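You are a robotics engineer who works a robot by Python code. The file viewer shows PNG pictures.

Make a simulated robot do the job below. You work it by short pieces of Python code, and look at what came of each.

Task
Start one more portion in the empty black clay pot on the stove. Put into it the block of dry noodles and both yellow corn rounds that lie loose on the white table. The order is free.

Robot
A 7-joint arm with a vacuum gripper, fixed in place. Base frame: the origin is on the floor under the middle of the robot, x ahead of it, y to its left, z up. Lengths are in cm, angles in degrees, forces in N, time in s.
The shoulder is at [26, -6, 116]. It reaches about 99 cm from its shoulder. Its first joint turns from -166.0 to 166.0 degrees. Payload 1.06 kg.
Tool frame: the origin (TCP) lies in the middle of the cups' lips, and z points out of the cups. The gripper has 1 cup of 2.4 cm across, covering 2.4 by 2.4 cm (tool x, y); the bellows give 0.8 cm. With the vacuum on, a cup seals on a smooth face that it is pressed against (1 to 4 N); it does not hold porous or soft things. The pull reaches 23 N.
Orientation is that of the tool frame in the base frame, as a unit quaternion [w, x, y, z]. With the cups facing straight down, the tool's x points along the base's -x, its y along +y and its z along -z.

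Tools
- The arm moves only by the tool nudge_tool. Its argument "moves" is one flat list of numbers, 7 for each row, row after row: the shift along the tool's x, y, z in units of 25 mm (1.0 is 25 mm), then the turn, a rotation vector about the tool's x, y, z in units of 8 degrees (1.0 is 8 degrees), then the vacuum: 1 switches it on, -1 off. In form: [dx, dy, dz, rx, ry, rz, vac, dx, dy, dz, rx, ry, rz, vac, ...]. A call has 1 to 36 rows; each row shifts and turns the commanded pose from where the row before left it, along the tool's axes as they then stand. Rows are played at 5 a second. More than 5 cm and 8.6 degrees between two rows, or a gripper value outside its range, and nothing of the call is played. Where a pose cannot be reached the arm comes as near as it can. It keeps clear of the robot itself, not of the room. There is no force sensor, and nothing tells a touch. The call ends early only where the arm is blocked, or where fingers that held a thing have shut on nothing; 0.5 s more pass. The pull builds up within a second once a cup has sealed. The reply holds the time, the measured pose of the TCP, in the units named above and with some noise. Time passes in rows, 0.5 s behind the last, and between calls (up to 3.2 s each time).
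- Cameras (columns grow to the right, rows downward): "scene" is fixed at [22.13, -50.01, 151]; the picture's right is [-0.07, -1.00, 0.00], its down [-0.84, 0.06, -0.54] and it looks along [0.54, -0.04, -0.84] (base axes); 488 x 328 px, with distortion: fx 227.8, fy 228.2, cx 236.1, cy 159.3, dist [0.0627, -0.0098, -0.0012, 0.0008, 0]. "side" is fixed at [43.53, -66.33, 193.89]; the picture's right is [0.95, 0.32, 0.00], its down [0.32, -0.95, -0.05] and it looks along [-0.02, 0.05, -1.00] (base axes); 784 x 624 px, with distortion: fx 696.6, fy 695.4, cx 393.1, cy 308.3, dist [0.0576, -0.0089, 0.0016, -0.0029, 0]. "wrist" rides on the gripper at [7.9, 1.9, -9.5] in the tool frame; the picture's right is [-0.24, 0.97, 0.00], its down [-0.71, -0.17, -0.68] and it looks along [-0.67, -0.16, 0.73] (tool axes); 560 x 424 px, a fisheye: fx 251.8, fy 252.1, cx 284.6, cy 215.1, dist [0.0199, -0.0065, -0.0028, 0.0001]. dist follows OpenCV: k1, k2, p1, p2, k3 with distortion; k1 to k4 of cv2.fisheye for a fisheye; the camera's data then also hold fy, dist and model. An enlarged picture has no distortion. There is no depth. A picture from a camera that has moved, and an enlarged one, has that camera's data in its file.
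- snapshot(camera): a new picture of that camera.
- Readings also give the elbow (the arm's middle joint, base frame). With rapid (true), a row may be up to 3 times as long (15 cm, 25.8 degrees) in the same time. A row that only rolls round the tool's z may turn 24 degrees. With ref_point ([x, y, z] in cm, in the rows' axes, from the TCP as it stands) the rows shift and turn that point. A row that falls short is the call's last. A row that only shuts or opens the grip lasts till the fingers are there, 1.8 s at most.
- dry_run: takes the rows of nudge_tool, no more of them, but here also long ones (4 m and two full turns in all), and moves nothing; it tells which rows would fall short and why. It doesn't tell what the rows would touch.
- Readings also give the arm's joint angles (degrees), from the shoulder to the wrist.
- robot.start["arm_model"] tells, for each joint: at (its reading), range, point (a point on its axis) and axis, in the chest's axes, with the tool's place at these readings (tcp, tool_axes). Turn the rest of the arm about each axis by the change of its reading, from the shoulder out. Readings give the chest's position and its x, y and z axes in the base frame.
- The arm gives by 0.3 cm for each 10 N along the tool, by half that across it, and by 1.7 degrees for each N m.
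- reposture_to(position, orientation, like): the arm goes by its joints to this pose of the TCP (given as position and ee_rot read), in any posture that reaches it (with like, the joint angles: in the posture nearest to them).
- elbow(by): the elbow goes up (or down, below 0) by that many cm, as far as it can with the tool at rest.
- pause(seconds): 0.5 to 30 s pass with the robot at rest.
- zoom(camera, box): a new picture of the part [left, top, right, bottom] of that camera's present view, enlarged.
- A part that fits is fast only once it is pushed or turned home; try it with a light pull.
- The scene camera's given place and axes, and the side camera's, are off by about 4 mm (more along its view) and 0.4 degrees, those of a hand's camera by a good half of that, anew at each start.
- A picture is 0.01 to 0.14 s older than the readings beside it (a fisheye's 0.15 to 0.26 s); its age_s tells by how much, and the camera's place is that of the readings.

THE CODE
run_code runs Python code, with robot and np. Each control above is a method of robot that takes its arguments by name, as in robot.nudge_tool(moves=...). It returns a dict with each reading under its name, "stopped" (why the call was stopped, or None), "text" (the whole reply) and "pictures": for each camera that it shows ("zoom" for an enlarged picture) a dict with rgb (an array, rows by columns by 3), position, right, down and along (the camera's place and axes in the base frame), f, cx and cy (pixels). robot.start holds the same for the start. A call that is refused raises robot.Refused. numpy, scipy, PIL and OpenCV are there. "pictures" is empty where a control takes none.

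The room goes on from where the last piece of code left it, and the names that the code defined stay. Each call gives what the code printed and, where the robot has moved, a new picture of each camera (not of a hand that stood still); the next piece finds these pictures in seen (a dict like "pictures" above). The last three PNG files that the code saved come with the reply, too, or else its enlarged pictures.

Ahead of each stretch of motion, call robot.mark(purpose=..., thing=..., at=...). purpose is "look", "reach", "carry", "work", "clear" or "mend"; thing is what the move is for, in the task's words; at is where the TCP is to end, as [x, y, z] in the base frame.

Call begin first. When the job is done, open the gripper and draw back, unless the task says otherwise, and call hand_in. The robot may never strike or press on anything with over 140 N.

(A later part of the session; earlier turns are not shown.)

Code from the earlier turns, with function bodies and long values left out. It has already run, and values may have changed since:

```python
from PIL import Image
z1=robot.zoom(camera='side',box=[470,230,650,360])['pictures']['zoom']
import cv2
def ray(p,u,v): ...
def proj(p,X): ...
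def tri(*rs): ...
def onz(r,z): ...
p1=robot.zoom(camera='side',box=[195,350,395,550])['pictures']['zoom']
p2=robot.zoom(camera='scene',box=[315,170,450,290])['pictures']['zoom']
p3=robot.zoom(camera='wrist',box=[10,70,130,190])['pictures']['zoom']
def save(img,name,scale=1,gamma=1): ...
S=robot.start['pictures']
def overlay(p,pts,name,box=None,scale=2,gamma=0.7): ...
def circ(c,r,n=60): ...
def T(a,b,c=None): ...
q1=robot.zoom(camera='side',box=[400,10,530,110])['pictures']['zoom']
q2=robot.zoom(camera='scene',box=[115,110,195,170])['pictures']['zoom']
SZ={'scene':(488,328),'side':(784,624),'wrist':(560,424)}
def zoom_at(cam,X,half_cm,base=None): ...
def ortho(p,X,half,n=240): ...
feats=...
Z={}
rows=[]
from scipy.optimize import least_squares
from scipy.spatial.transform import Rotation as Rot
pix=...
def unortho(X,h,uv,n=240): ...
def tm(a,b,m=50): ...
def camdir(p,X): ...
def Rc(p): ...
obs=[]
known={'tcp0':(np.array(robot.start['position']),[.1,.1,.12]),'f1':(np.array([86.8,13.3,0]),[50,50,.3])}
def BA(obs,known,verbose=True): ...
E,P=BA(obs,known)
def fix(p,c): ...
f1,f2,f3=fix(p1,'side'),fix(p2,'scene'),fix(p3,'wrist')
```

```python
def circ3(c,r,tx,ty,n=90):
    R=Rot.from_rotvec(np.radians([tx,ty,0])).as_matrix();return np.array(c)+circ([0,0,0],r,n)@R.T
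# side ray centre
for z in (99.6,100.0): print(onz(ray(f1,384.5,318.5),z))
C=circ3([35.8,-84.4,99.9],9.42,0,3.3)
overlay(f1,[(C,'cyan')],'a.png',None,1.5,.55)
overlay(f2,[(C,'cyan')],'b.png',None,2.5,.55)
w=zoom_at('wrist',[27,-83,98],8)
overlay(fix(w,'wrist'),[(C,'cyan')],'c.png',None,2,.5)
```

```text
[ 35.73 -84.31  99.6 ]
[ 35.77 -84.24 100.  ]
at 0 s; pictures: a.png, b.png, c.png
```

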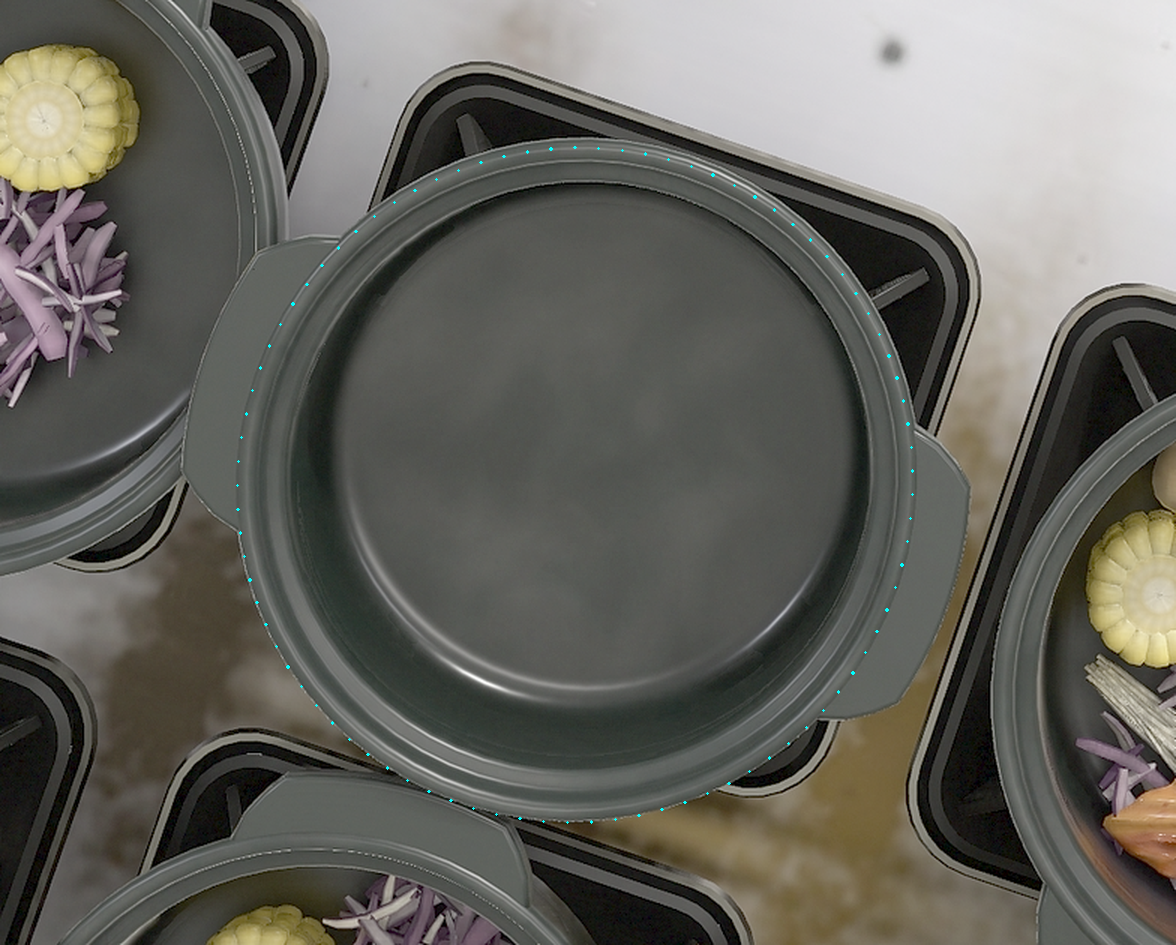

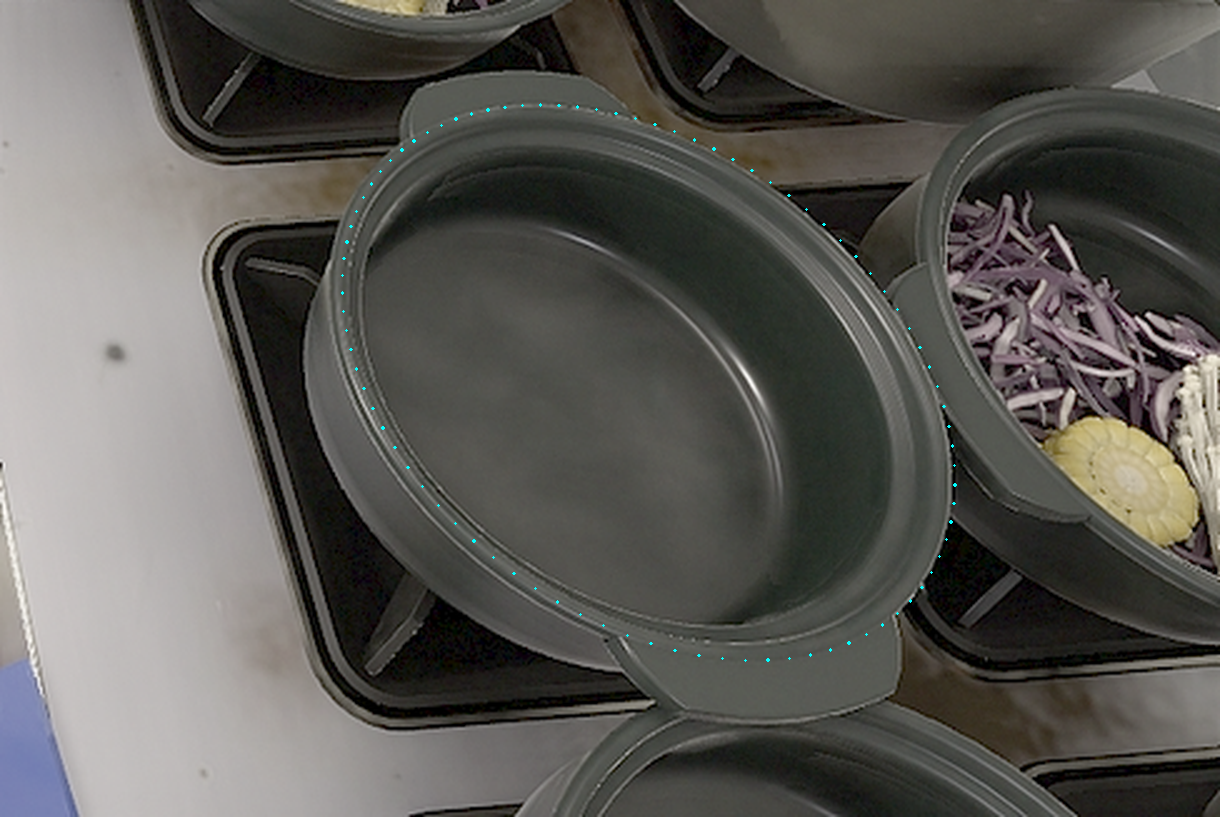

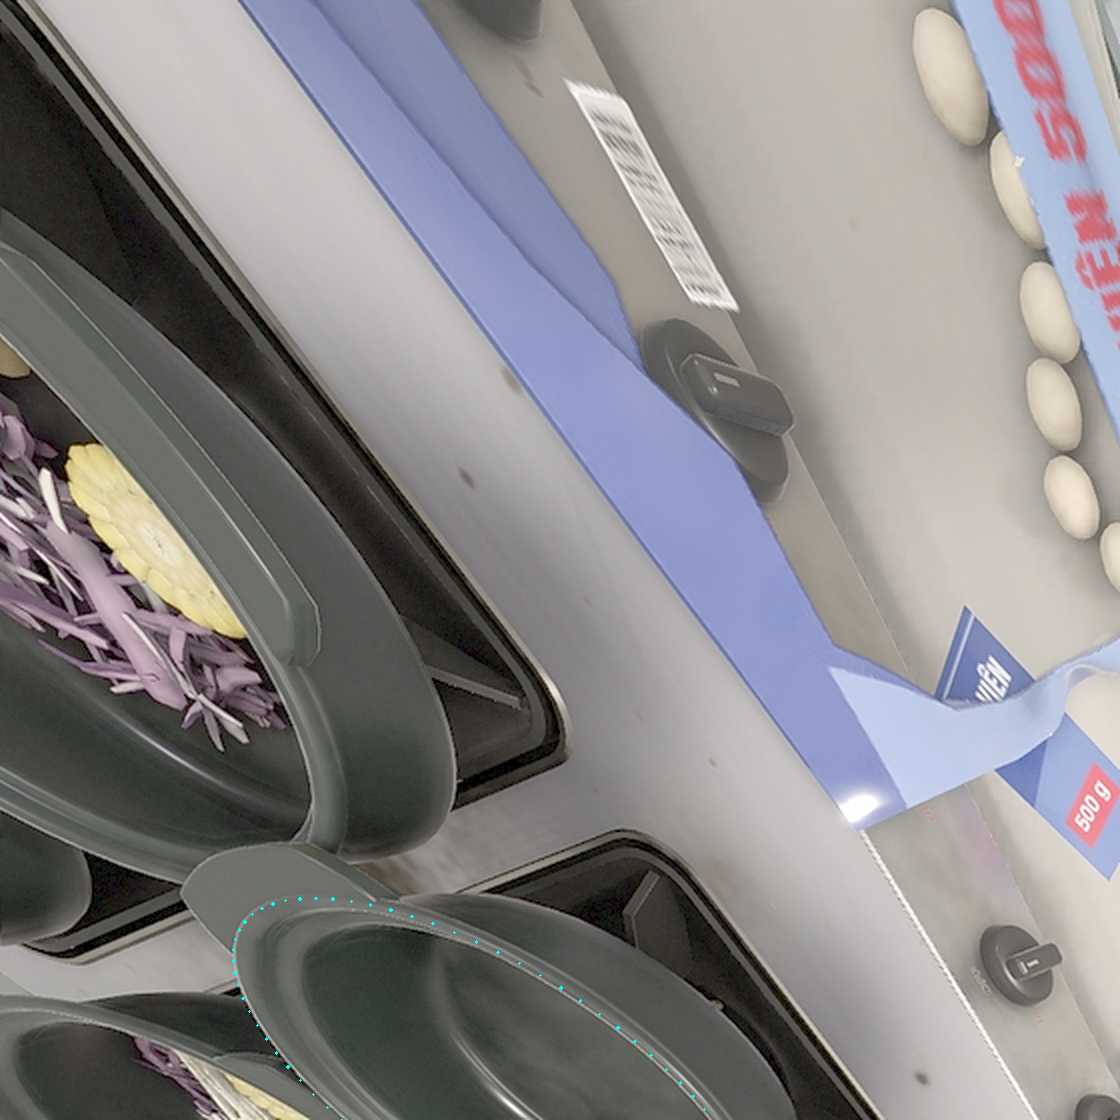

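```python
Rp=Rot.from_rotvec(np.radians([0,3.2,0])).as_matrix();rim=np.array([35.8,-84.25,99.7])
rs=[ray(f1,u/1.5,v/1.5) for u,v in [(400,608),(500,685),(600,689),(700,660),(800,588)]]+[ray(f2,u/2.5,v/2.5) for u,v in [(600,242),(700,323),(748,382),(772,480)]]+[ray(f3,u/2,v/2) for u,v in [(440,942),(540,1003),(385,860)]]
for dz in (5,5.5,6,6.5):
    out=[]
    for o,d in rs:
        o2=Rp.T@(o-rim);d2=Rp.T@d;q=o2+d2*(-dz-o2[2])/d2[2];out.append(round(float(np.hypot(*q[:2])),2))
    print(dz,out)
n1=zoom_at('side',[57,-84,99],12);n2=zoom_at('scene',[57,-84,99],12)
c0=onz(ray(fix(S['side'],'side'),452,497),99.1);print(c0)
overlay(fix(n1,'side'),[(circ(c0,9.42),'cyan')],'a.png',None,1.3,.55)
overlay(fix(n2,'scene'),[(circ(c0,9.42),'cyan')],'b.png',None,2.3,.55)
o=[ortho(fix(Z['nood',c],c),P['nood'],6,480) for c in ('side','scene','wrist')]
Image.fromarray(np.hstack(o)).save('c.png')
```

```text
5 [7.32, 7.45, 7.1, 7.03, 7.42, 7.4, 7.03, 7.21, 7.04, 7.24, 7.5, 6.49]
5.5 [7.44, 7.58, 7.21, 7.12, 7.47, 7.76, 7.44, 7.58, 7.31, 7.92, 8.05, 6.96]
6 [7.56, 7.71, 7.33, 7.22, 7.52, 8.13, 7.84, 7.96, 7.6, 8.6, 8.62, 7.47]
6.5 [7.67, 7.83, 7.45, 7.31, 7.57, 8.51, 8.25, 8.35, 7.89, 9.28, 9.21, 7.99]
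[ 57.85 -83.46  99.1 ]
at 0 s; pictures: a.png, b.png, c.png
```

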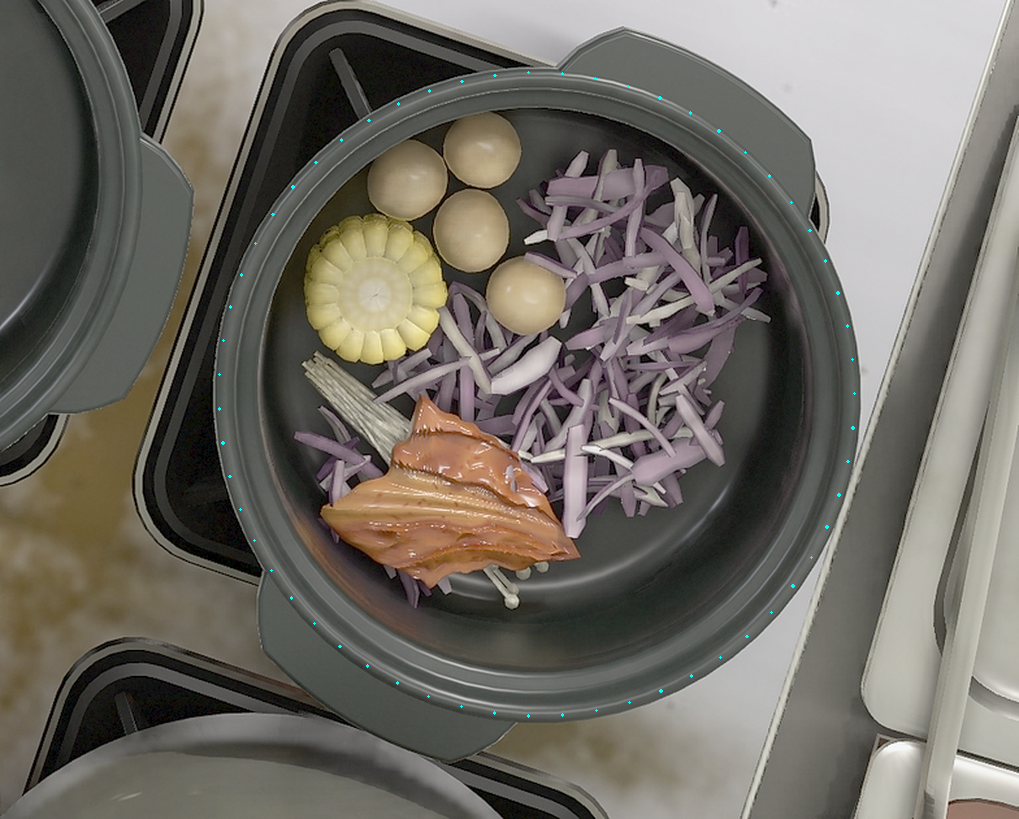

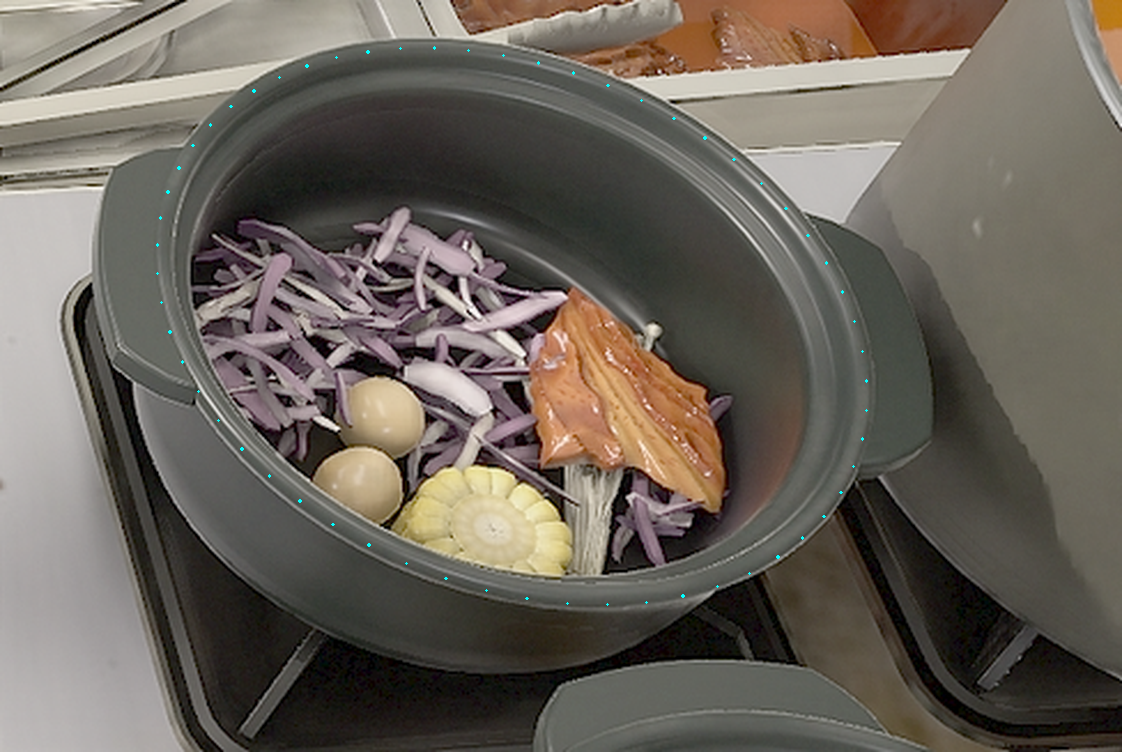

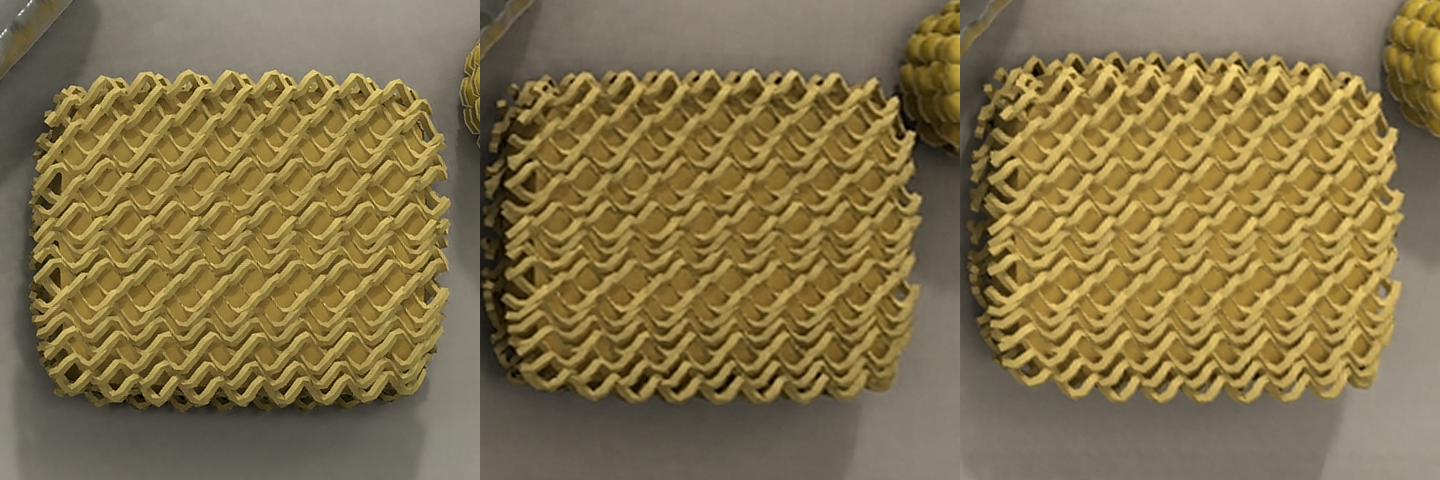

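```python
from scipy.spatial.transform import Slerp
R0=Rot.from_quat([0,1,0,0])
def q2R(q): return Rot.from_quat([q[1],q[2],q[3],q[0]])
def ori(yaw,up=(0,0,1)):
    up=np.array(up,float);up/=np.linalg.norm(up);ax=np.cross([0,0,1],up);s=np.linalg.norm(ax)
    t=Rot.from_rotvec(ax/s*np.arcsin(s)) if s>1e-9 else Rot.identity()
    return t*Rot.from_euler('z',yaw,degrees=True)*R0
cmd=[np.array(robot.start['position'],float),R0]
def rounded(pts,rad):
    pts=[np.array(p,float) for p in pts];out=[pts[0]]
    for i in range(1,len(pts)-1):
        a,b,c=pts[i-1:i+2];la,lc=np.linalg.norm(a-b),np.linalg.norm(c-b);r=rad[i-1] if hasattr(rad,'__len__') else rad
        p=b+(a-b)/la*min(r,la*(.95 if i==1 else .5));q=b+(c-b)/lc*min(r,lc*(.95 if i==len(pts)-2 else .5))
        out+=[(1-t)**2*p+2*t*(1-t)*b+t*t*q for t in np.linspace(0,1,20)]
    return np.array(out+[pts[-1]])
def path(start,pts,R1,rad=6,vmax=4.0,acc=1.0,dec=0.9,turn=(0.1,0.9)):
    C=rounded([start[0]]+list(pts),rad);s=np.r_[0,np.cumsum(np.linalg.norm(np.diff(C,axis=0),axis=1))];L=s[-1]
    g=np.linspace(0,L,2001);m=(g[1:]+g[:-1])/2
    v=np.minimum(vmax,np.minimum(np.sqrt(2*acc*m),np.sqrt(2*dec*(L-m))));t=np.r_[0,np.cumsum(np.diff(g)/v)]
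    n=int(np.ceil(t[-1]));ss=np.interp(np.linspace(0,t[-1],n+1)[1:],t,g)
    sl=Slerp([0,1],Rot.concatenate([start[1],R1]));out=[]
    for x in ss:
        f=np.clip((x/L-turn[0])/(turn[1]-turn[0]),0,1)
        out.append([np.array([np.interp(x,s,C[:,k]) for k in range(3)]),sl(f)])
    return out
def torows(start,poses,vac):
    p,R=start;rows=[]
    for i,(p2,R2) in enumerate(poses):
        rows.append(list(R.inv().apply(p2-p)/2.5)+list(np.degrees((R.inv()*R2).as_rotvec())/8)+[vac[i] if hasattr(vac,'__len__') else vac]);p,R=p2,R2
    return np.array(rows)
def flat(r): return [round(float(x),5) for x in r.ravel()]
log=[]
def go(poses,vac):
    global cmd
    r=robot.nudge_tool(moves=flat(torows(cmd,poses,vac)));cmd=list(poses[-1]);log.append((cmd,r))
    print(r['text']);print('cmd',cmd[0].round(2),'err',(np.array(r['position'])-cmd[0]).round(2),np.degrees((q2R(r['ee_rot'])*cmd[1].inv()).as_rotvec()).round(2));return r
SH=np.array([25.93,-5.93,116.04]);axis=Rp[:,2];floor=rim-6.0*axis
def lean_for(p,maxd=78.3):
    r=p-SH;r[2]=0;r/=np.linalg.norm(r)
    for a in np.arange(0,20,.1):
        up=axis-np.tan(np.radians(a))*r;up/=np.linalg.norm(up)
        if np.linalg.norm(p+19.8*up-SH)<=maxd: return up,a
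u=np.array([np.cos(np.radians(-165)),np.sin(np.radians(-165)),0]);v=np.cross([0,0,1],u)
NP=floor+Rp@(1.8*u+[0,0,2.9]);upN,aN=lean_for(NP);print(floor,NP,upN,aN)
N=np.array([60.97,-53.0,80.5])
A=path(cmd,[N+[0,0,16],N+[0,0,4]],ori(0),rad=11,vmax=4.5)
print(len(A),robot.dry_run(moves=flat(torows(cmd,A,-1)))['text'])
B=[[N,ori(0)],[N+[0,0,24],ori(-20)],[NP+axis*11,ori(-75,upN)],[NP+axis*5,ori(-75,upN)],[NP,ori(-75,upN)]]
print(robot.dry_run(moves=flat(torows(cmd,B,-1))))
```

```text
[ 35.46507097 -84.25        93.70935541] [ 33.89099784 -84.71587428  96.70188861] [0.05049827 0.05208608 0.99736501] 3.0
16 every row is in reach
{'stopped': None, 'text': 'every row is in reach', 'every row is in reach': '', 'pictures': {}}
at 0 s; pictures: scene, wrist, side
```

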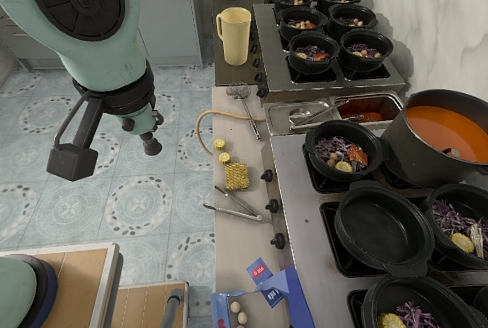

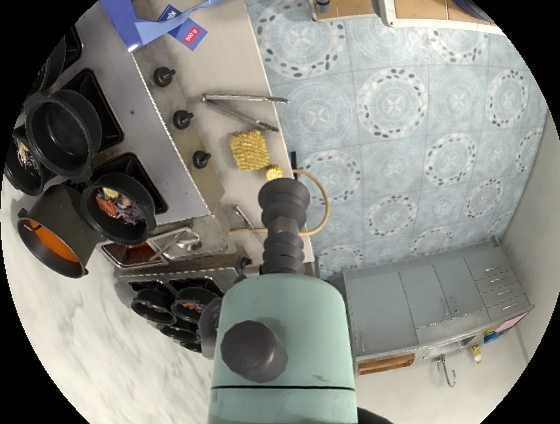

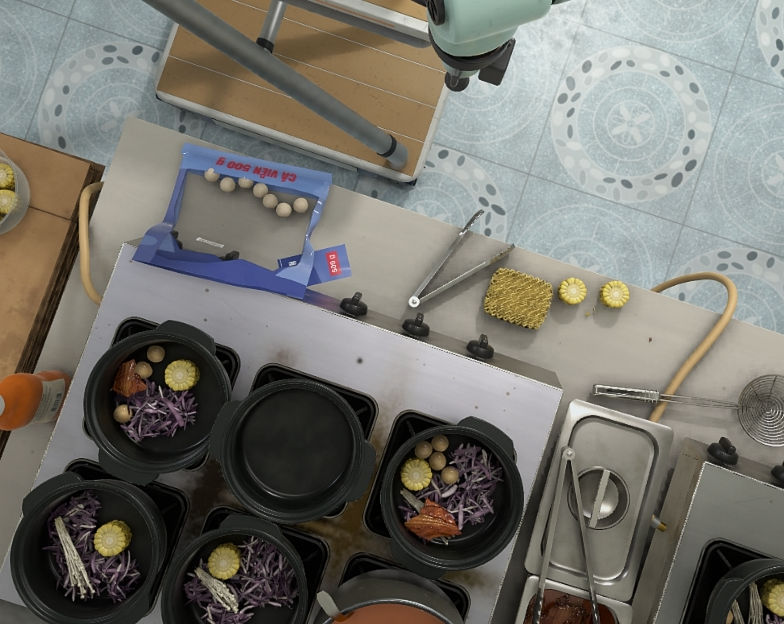

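```python
robot.mark(purpose='reach',thing='block of dry noodles',at=[60.97,-53.0,80.2])
r=go(A,-1)
V1=r['pictures'] if r['pictures'] else None
print(V1.keys() if V1 else None)
```

```text
time_s: 4.3
position: [60.85, -52.86, 84.53]
ee_rot: [-0.002, 0.0, 1.0, 0.001]
joint angles: [47.6, 57.3, 1.3, 94.7, -2.4, 28.1, -44.7]
elbow: [51.14, -33.29, 135.19]
joints allow a turn about the tool's z of: [260.0, -180.0]
chest position: [26.06, -0.04, 115.97]
chest axes: [[1.0, 0.0, -0.0011], [0.0, 1.0, 0.0011], [0.0011, -0.0011, 1.0]]
cmd [ 60.97 -53.    84.5 ] err [-0.12  0.14  0.03] [0.11 0.23 0.  ]
None
at 4 s; pictures: scene, wrist, side
```

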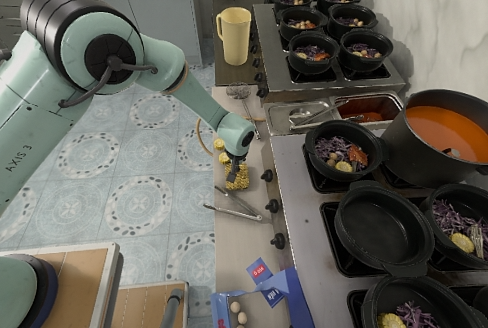

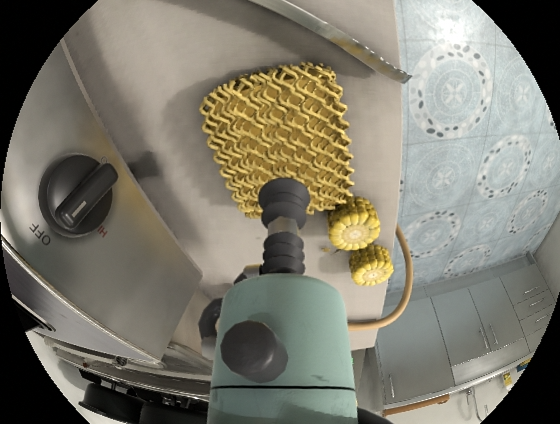

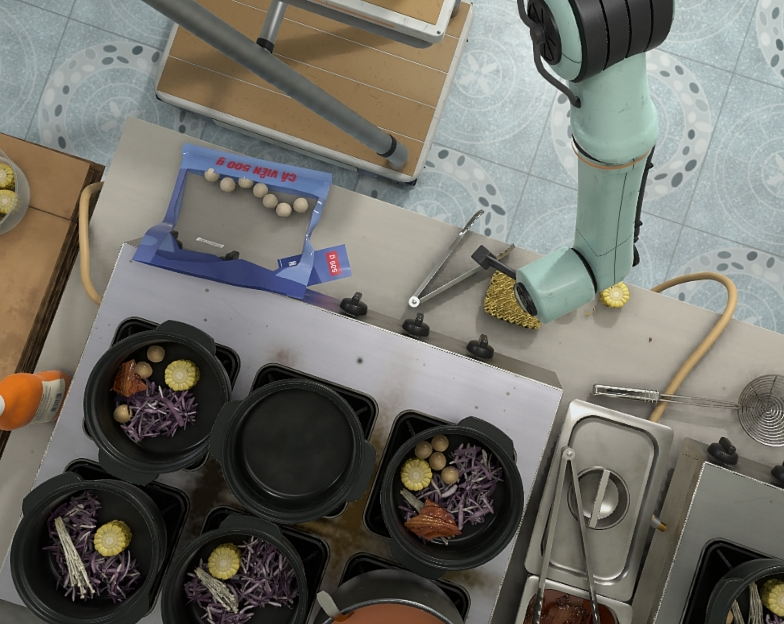

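```python
V1=dict(seen);print({a:b for a,b in V1['wrist'].items() if a!='rgb'})
W1={k:zoom_at('wrist',P[k],h,V1) for k,h in(('c1',3),('c2',3),('nood',5))}
print(W1['c1']['position'],W1['c2']['position'])
o=[ortho(fix(W1[k],'wrist'),P[k],h,480) for k,h in(('c1',3),('c2',3),('nood',6))]
o2=[ortho(fix(Z[k,'side'],'side'),P[k],h,480) for k,h in(('c1',3),('c2',3),('nood',6))]
Image.fromarray(np.vstack([np.hstack(o),np.hstack(o2)])).save('a.png')
tcp1=np.array(r['position'])
s1=zoom_at('scene',tcp1,6);overlay(fix(s1,'scene'),[(circ(tcp1,1.2),'cyan')],'b.png',None,2)
wc=robot.zoom(camera='wrist',box=[240,160,330,250])['pictures']['zoom'];overlay(fix(wc,'wrist'),[(circ(tcp1,1.2),'cyan')],'c.png',None,1.5)
```

```text
{'position': array([ 53.13, -51.13,  94.16]), 'right': array([0.2354, 0.972 , 0.0023]), 'down': array([ 0.71  , -0.1736,  0.6824]), 'along': array([ 0.6636, -0.159 , -0.7309]), 'f': 251.8, 'cx': 284.6, 'cy': 215.1, 'fy': 252.1, 'dist': array([ 0.0199, -0.0065, -0.0028,  0.0001]), 'model': 'fisheye', 'age_s': 0.182}
[ 53.13 -51.13  94.16] [ 53.13 -51.13  94.16]
at 4 s; pictures: a.png, b.png, c.png
```

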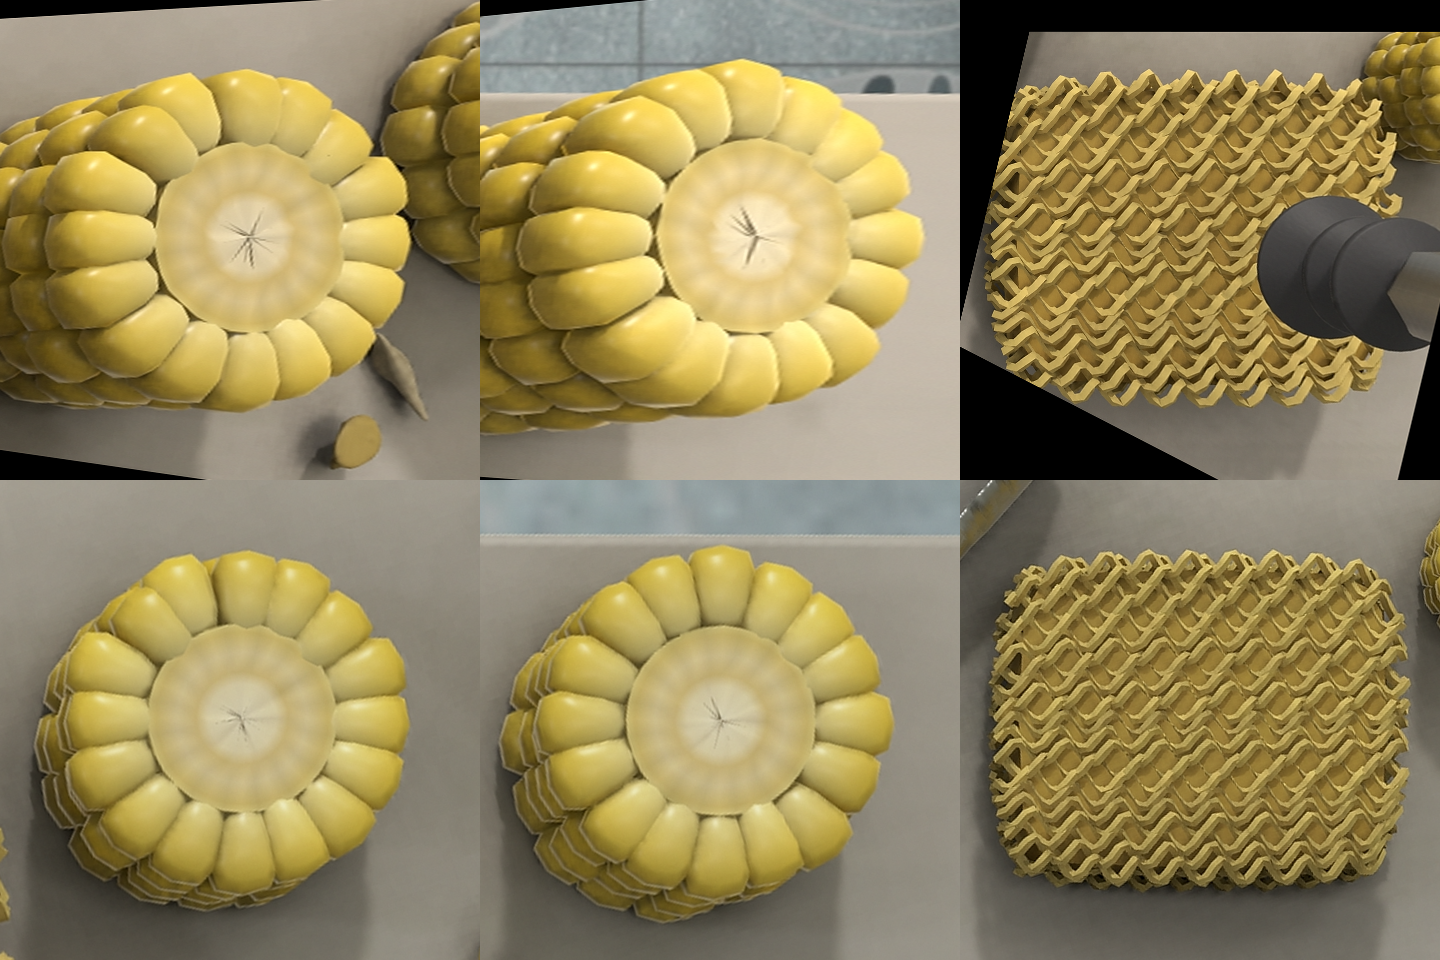

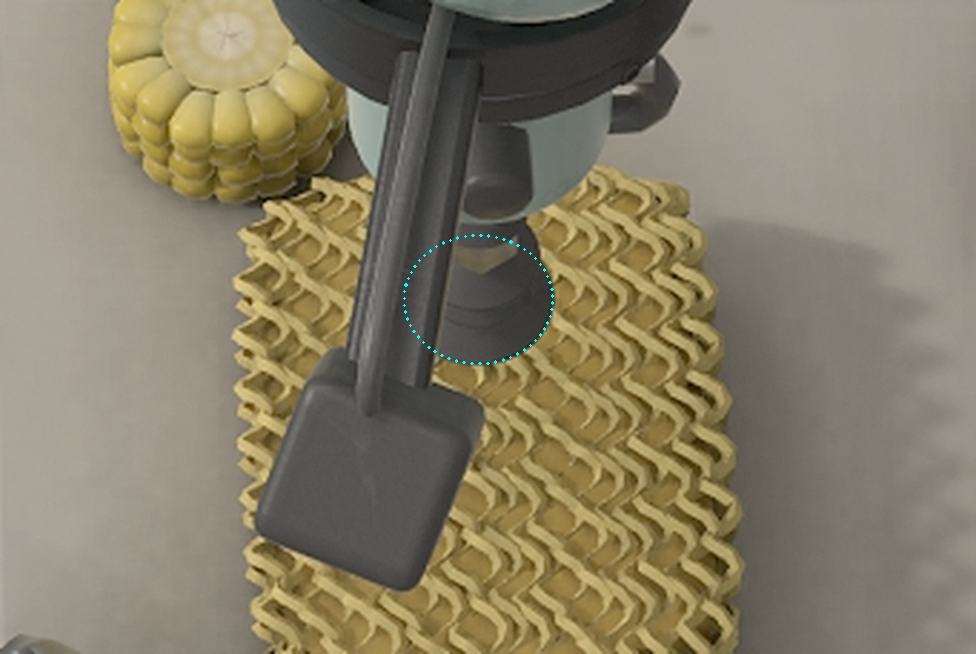

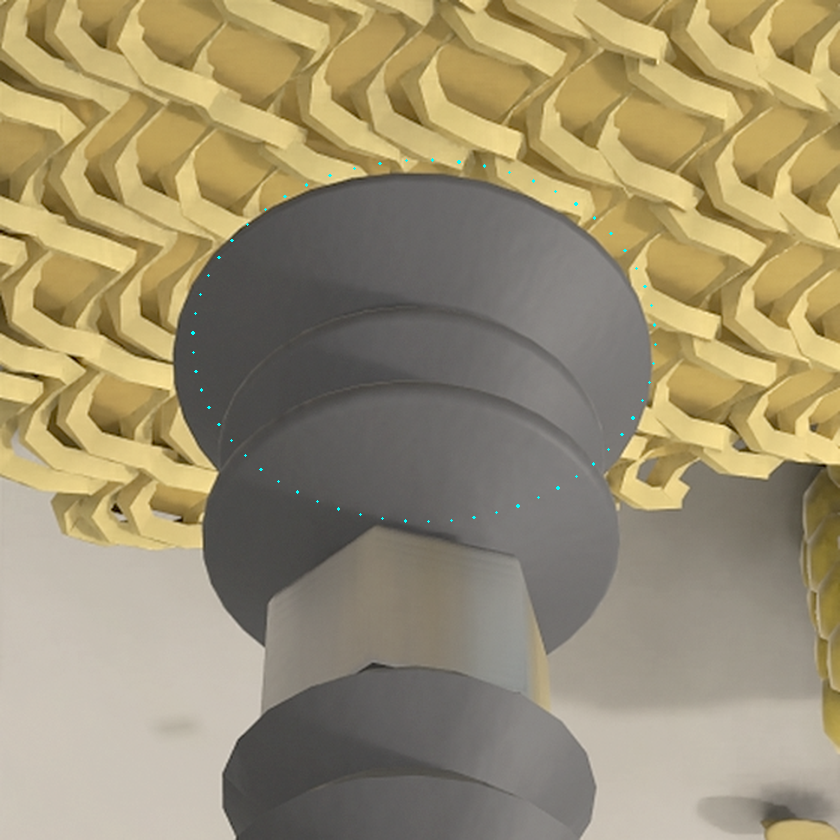

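```python
cmd[0]=cmd[0]+np.array([-0.06,0.08,0.02])
Pk=path(cmd,[[60.97,-53.0,80.12]],ori(0),vmax=1.5,acc=.8,dec=.35)
print(len(Pk))
r=go(Pk,[-1]*(len(Pk)-3)+[1]*3)
wc2=robot.zoom(camera='wrist',box=[240,160,330,250])['pictures']['zoom'];save(wc2['rgb'],'c.png',1.5)
```

```text
6
time_s: 5.8
position: [60.93, -52.96, 80.69]
ee_rot: [-0.002, 0.001, 1.0, 0.0]
joint angles: [47.7, 62.1, 1.4, 92.2, -2.9, 25.8, -44.4]
elbow: [52.01, -34.4, 131.63]
joints allow a turn about the tool's z of: [260.0, -180.0]
chest position: [25.99, 0.06, 115.99]
chest axes: [[1.0, 0.0, -0.0005], [0.0, 1.0, 0.0003], [0.0005, -0.0003, 1.0]]
cmd [ 60.97 -53.    80.12] err [-0.04  0.04  0.57] [ 0.    0.23 -0.11]
at 6 s; pictures: scene, wrist, side, c.png
```

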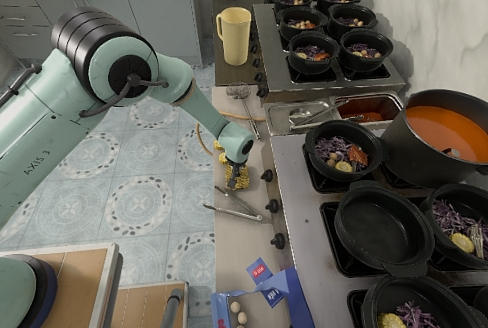

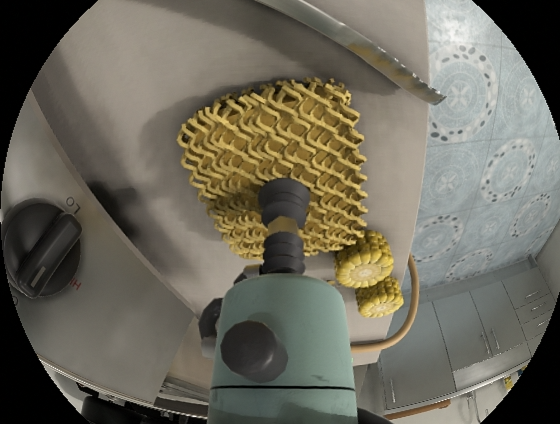

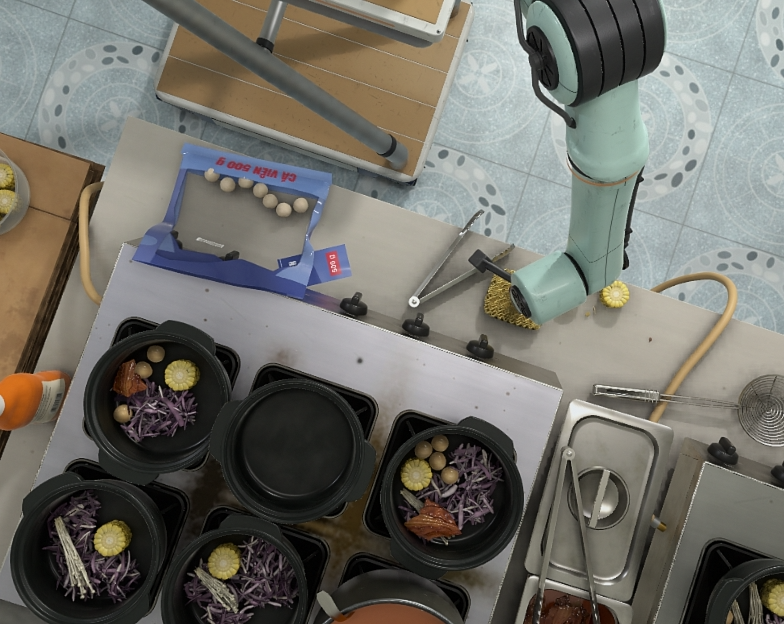

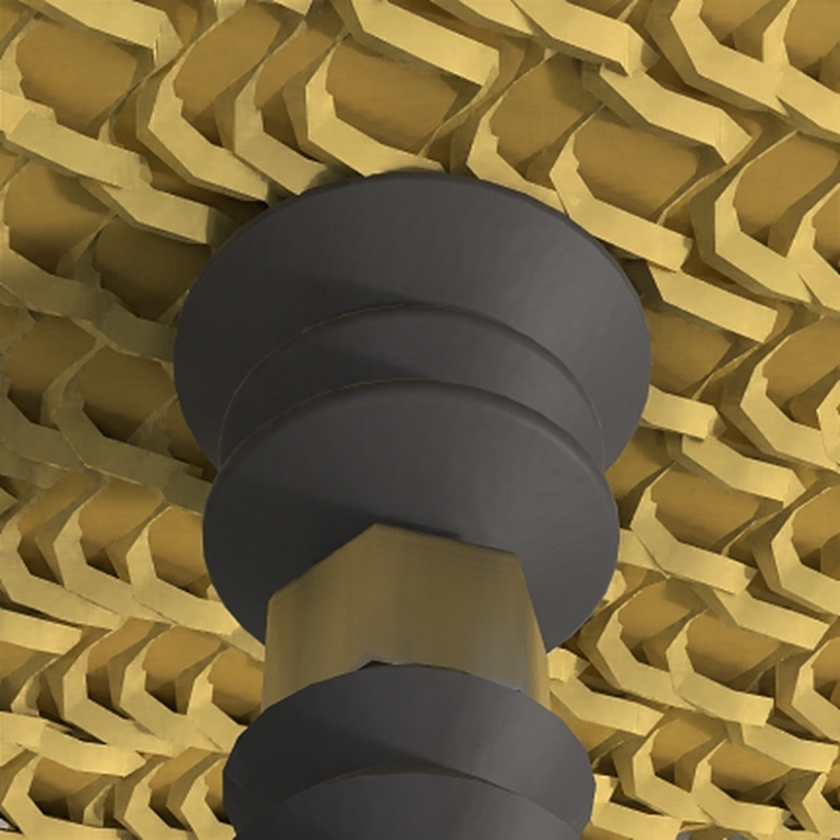

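```python
V2=dict(seen)
robot.mark(purpose='carry',thing='block of dry noodles',at=[float(x) for x in NP.round(1)])
L=path(cmd,[[60.97,-53.0,87]],ori(0),vmax=2.5,acc=.6,dec=.8)
print(len(L));r=go(L,1)
```

```text
7
time_s: 8.1
position: [61.0, -53.05, 87.13]
ee_rot: [-0.002, 0.0, 1.0, 0.002]
joint angles: [47.9, 54.8, 1.6, 95.0, -2.6, 30.4, -44.7]
elbow: [50.03, -32.44, 136.76]
joints allow a turn about the tool's z of: [260.0, -170.0]
chest position: [26.03, 0.01, 115.98]
chest axes: [[1.0, 0.0, -0.0008], [0.0, 1.0, 0.0007], [0.0008, -0.0007, 1.0]]
cmd [ 60.97 -53.    87.  ] err [ 0.03 -0.05  0.13] [0.23 0.23 0.  ]
at 8 s; pictures: scene, wrist, side
```

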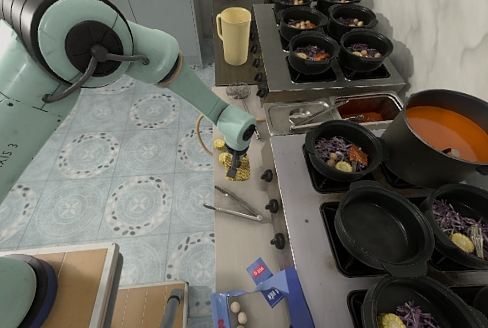

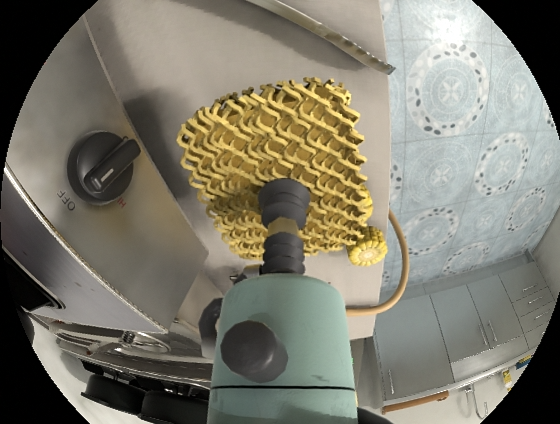

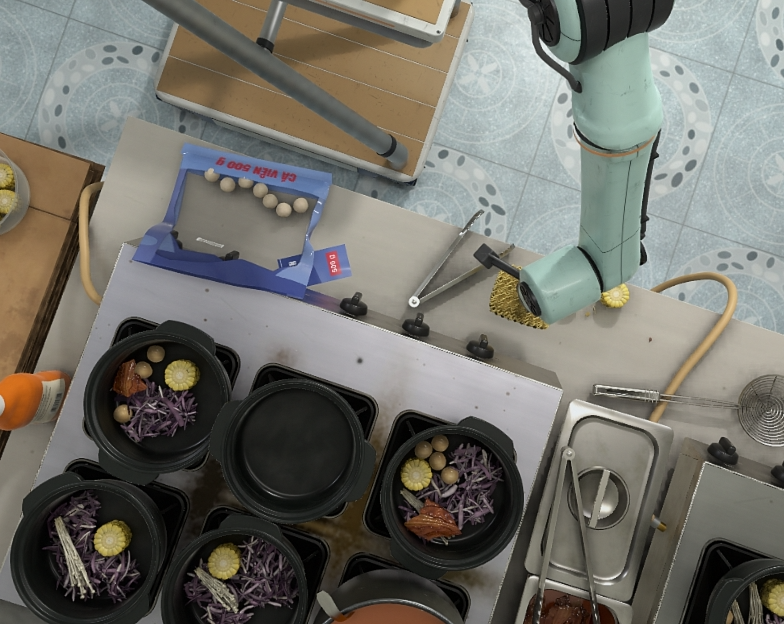

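```python
RN=ori(-75,upN)
H=NP+axis*7
Cp=path(cmd,[[60.0,-54.2,106.5],NP+axis*10+[0,0.4,0],H],RN,rad=[12,2.5],vmax=3.8,acc=.9,dec=.6,turn=(0.15,0.92))
rows=torows(cmd,Cp,1);print(len(Cp),np.linalg.norm(rows[:,3:6],axis=1).max()*8)
for p,R in Cp: print(p.round(1),round(np.linalg.norm(p-19.8*R.apply([0,0,1])-SH),1))
t=robot.dry_run(moves=flat(rows))['text'];print(t)
if 'every row' in t and np.linalg.norm(rows[:,3:6],axis=1).max()*8<8.5: r=go(Cp,1)
```

```text
21 6.220839978890971
[ 60.9 -53.   87.5] 59.3
[ 60.9 -53.1  88.8] 59.2
[ 60.8 -53.2  90.9] 59.0
[ 60.6 -53.4  93.9] 58.9
[ 60.3 -53.8  97.4] 58.9
[ 59.5 -54.8 100.9] 59.3
[ 58.1 -56.5 103.7] 60.1
[ 56.1 -58.8 105.6] 61.3
[ 53.8 -61.5 106.4] 62.6
[ 51.4 -64.3 106.6] 64.1
[ 49.1 -67.1 106.6] 65.7
[ 46.7 -69.9 106.6] 67.4
[ 44.3 -72.7 106.6] 69.3
[ 42.  -75.4 106.6] 71.3
[ 39.7 -78.2 106.6] 73.5
[ 37.7 -80.5 106.7] 75.4
[ 36.  -82.5 106.7] 77.0
[ 34.8 -83.9 106.1] 78.2
[ 34.4 -84.5 104.9] 78.6
[ 34.3 -84.7 104. ] 78.7
[ 34.3 -84.7 103.7] 78.7
every row is in reach
time_s: 12.7
position: [34.11, -84.73, 103.84]
ee_rot: [-0.004, 0.609, 0.792, -0.036]
joint angles: [77.5, 75.1, -5.3, 20.3, 1.8, 82.2, -3.9]
elbow: [34.46, -46.02, 122.92]
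joints allow a turn about the tool's z of: [170.0, -170.0]
chest position: [26.01, -0.01, 115.98]
chest axes: [[1.0, -0.0001, -0.0007], [0.0001, 1.0, 0.0009], [0.0007, -0.0009, 1.0]]
cmd [ 34.28 -84.72 103.69] err [-0.17 -0.01  0.15] [-0.01 -0.02 -0.12]
at 13 s; pictures: scene, wrist, side
```

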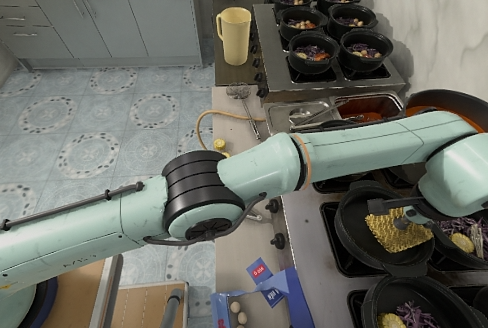

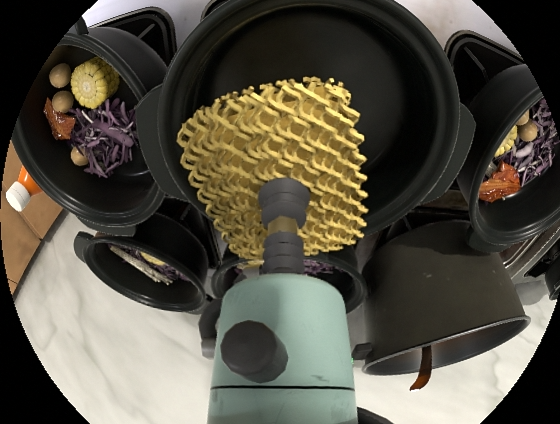

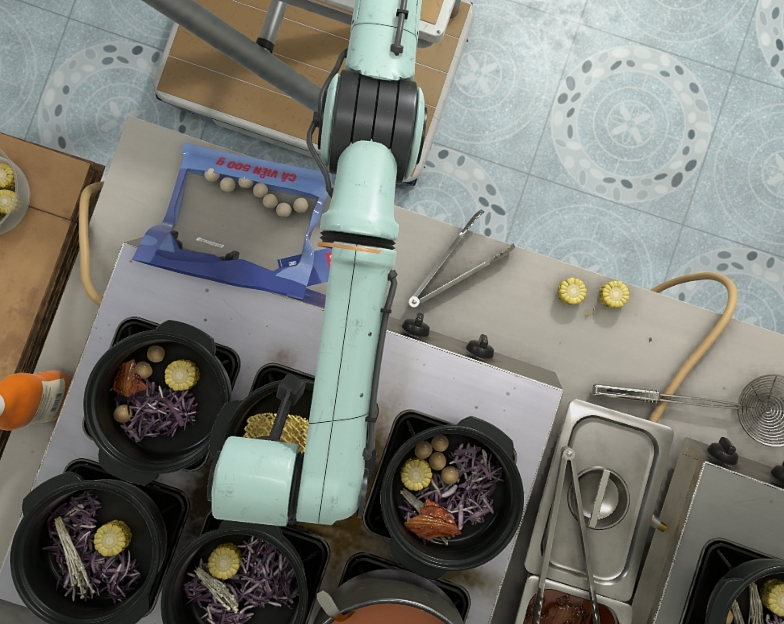

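```python
V3=dict(seen);tcp3=np.array(r['position']);R3=q2R(r['ee_rot'])
def outline(p,R,dz=0):
    t=np.linspace(0,2*np.pi,80);e=2/5.
    Q=np.stack([5.15*np.sign(np.cos(t))*abs(np.cos(t))**e,4.15*np.sign(np.sin(t))*abs(np.sin(t))**e,dz+0*t],1);return p+R.apply(Q)
ov=[(circ3(rim,9.45,0,3.2),'cyan'),(circ3(floor,7.2,0,3.2),'lime'),(outline(tcp3,R3),'blue'),(outline(NP,RN,2.7),'red'),(np.array([P['potcorn3'],P['potcorn']]),'red')]
overlay(fix(V3['wrist'],'wrist'),ov,'a.png',[40,0,540,300],3,.5)
s3=zoom_at('scene',rim,11);overlay(fix(s3,'scene'),ov,'b.png',None,2.5,.55)
# soup pot rim
fs,fc=fix(S['side'],'side'),fix(S['scene'],'scene')
for z in (108,111,114,117):
    pts=np.array([onz(ray(fc,*q),z) for q in [(403,108),(412,94),(440,89),(470,96),(420,139),(450,158),(480,165)]])
    pts2=np.array([onz(ray(fs,*q),z) for q in [(385,570),(340,582),(440,585),(465,610)]])
    f=lambda x,p:np.hypot(p[:,0]-x[0],p[:,1]-x[1])-x[2]
    s=least_squares(f,[55,-105,13],args=(pts,));print(z,s.x.round(1),f(s.x,pts2).round(1))
```

```text
108 [  56.2 -106.1   12. ] [2.4 2.2 2.2 1.6]
111 [  53.8 -102.3   11.2] [-0.2 -0.7  0.6  0.9]
114 [ 51.5 -98.4  10.3] [-2.6 -3.5 -0.4  1. ]
117 [ 49.1 -94.6   9.5] [-4.5 -6.2 -0.3  2.1]
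at 13 s; pictures: a.png, b.png
```

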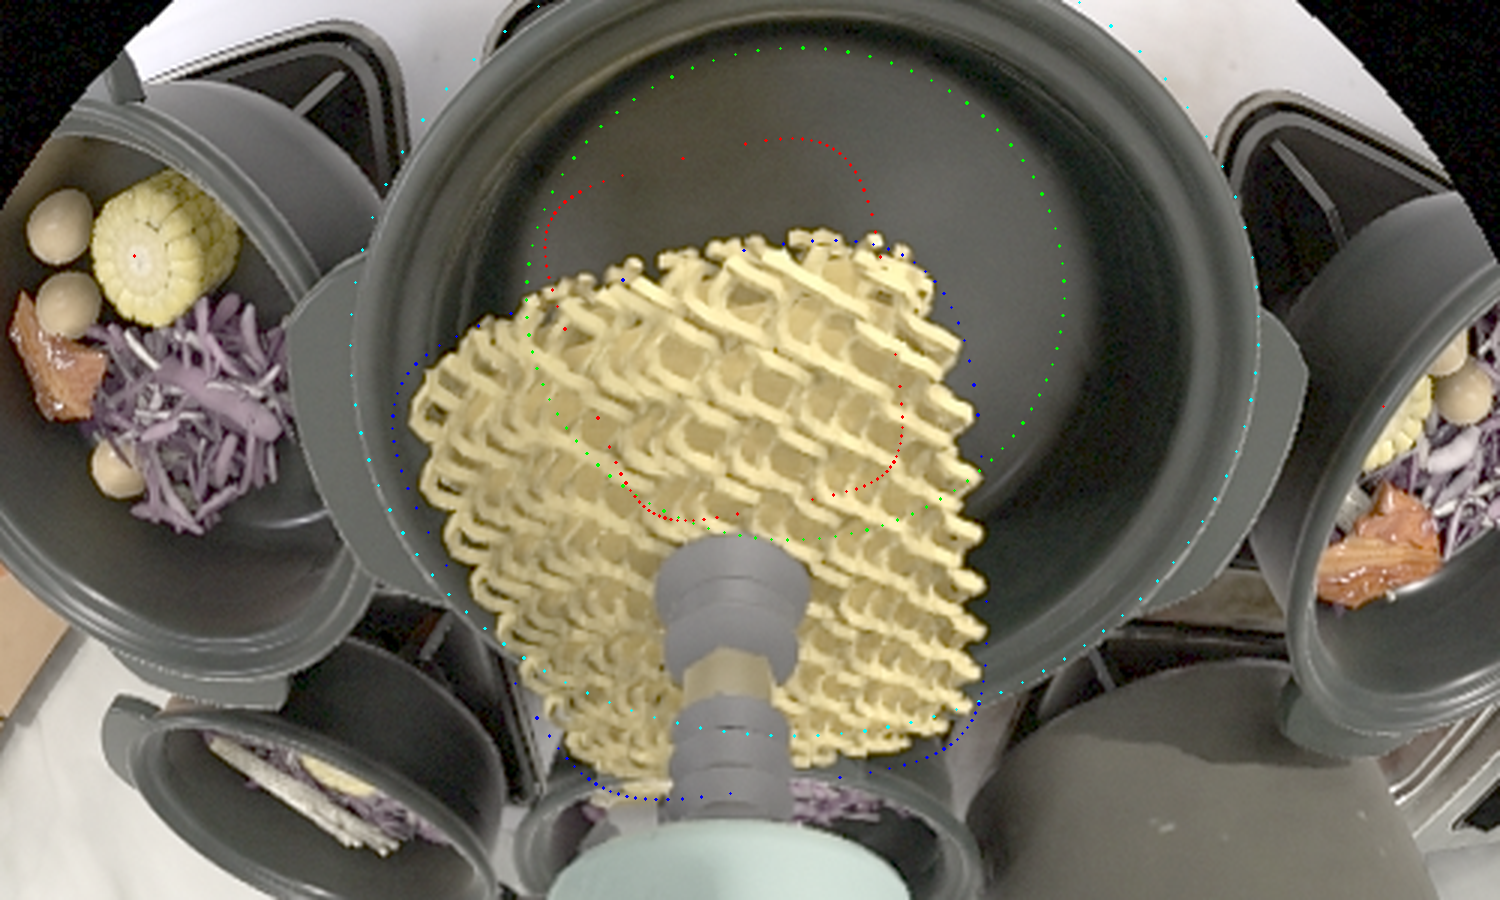

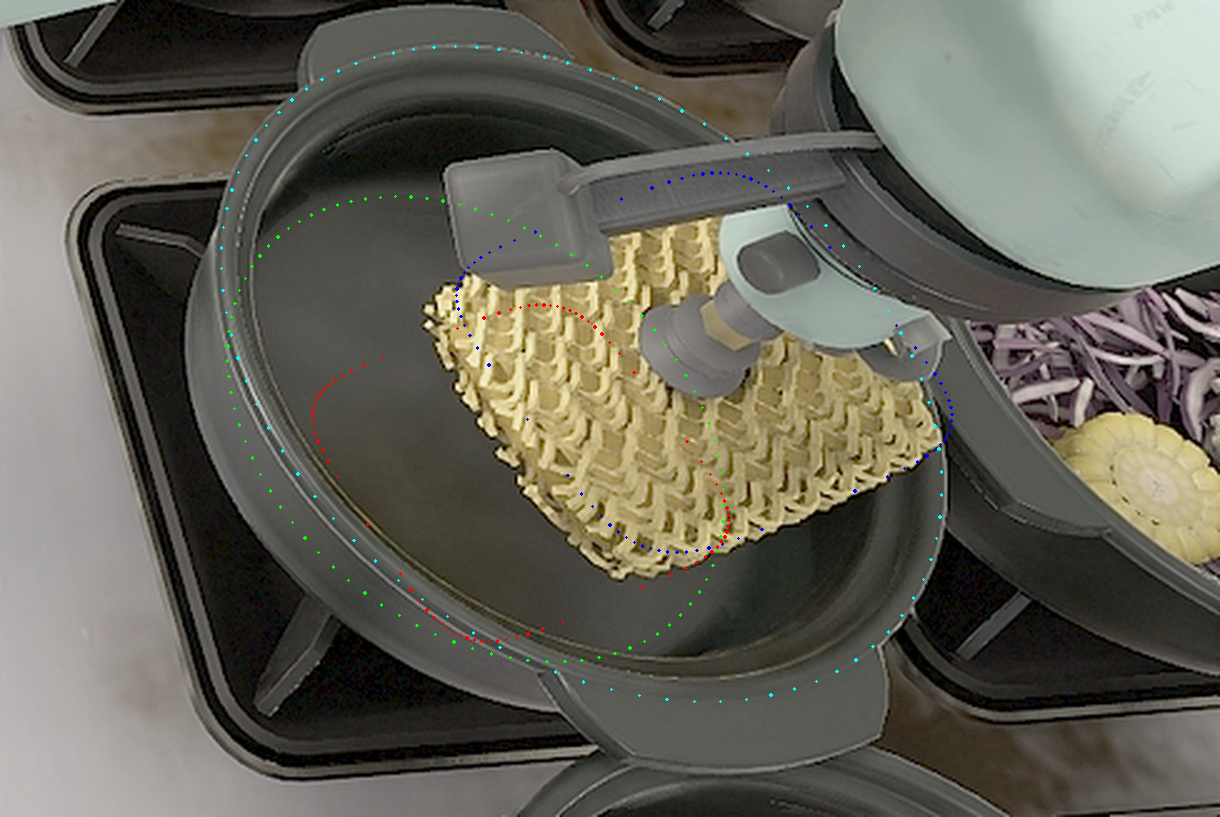

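```python
cmd[0]=cmd[0]+np.array([-0.04,0,0.1])
D=path(cmd,[NP+[0,0,-0.1]],RN,vmax=2,acc=.8,dec=.3)
print(len(D));r=go(D,1)
s4=zoom_at('scene',rim,11);save(s4['rgb'],'b.png',2.5,.55)
```

```text
9
time_s: 14.8
position: [34.0, -84.64, 96.89]
ee_rot: [-0.006, 0.607, 0.794, -0.037]
joint angles: [77.1, 78.3, -6.2, 24.6, 2.5, 74.9, -4.0]
elbow: [34.89, -46.49, 120.86]
joints allow a turn about the tool's z of: [180.0, -180.0]
chest position: [26.03, 0.01, 115.98]
chest axes: [[1.0, 0.0, -0.0008], [0.0, 1.0, 0.0007], [0.0008, -0.0007, 1.0]]
cmd [ 33.89 -84.72  96.6 ] err [0.11 0.08 0.29] [0.05 0.24 0.2 ]
at 15 s; pictures: scene, wrist, side, b.png
```

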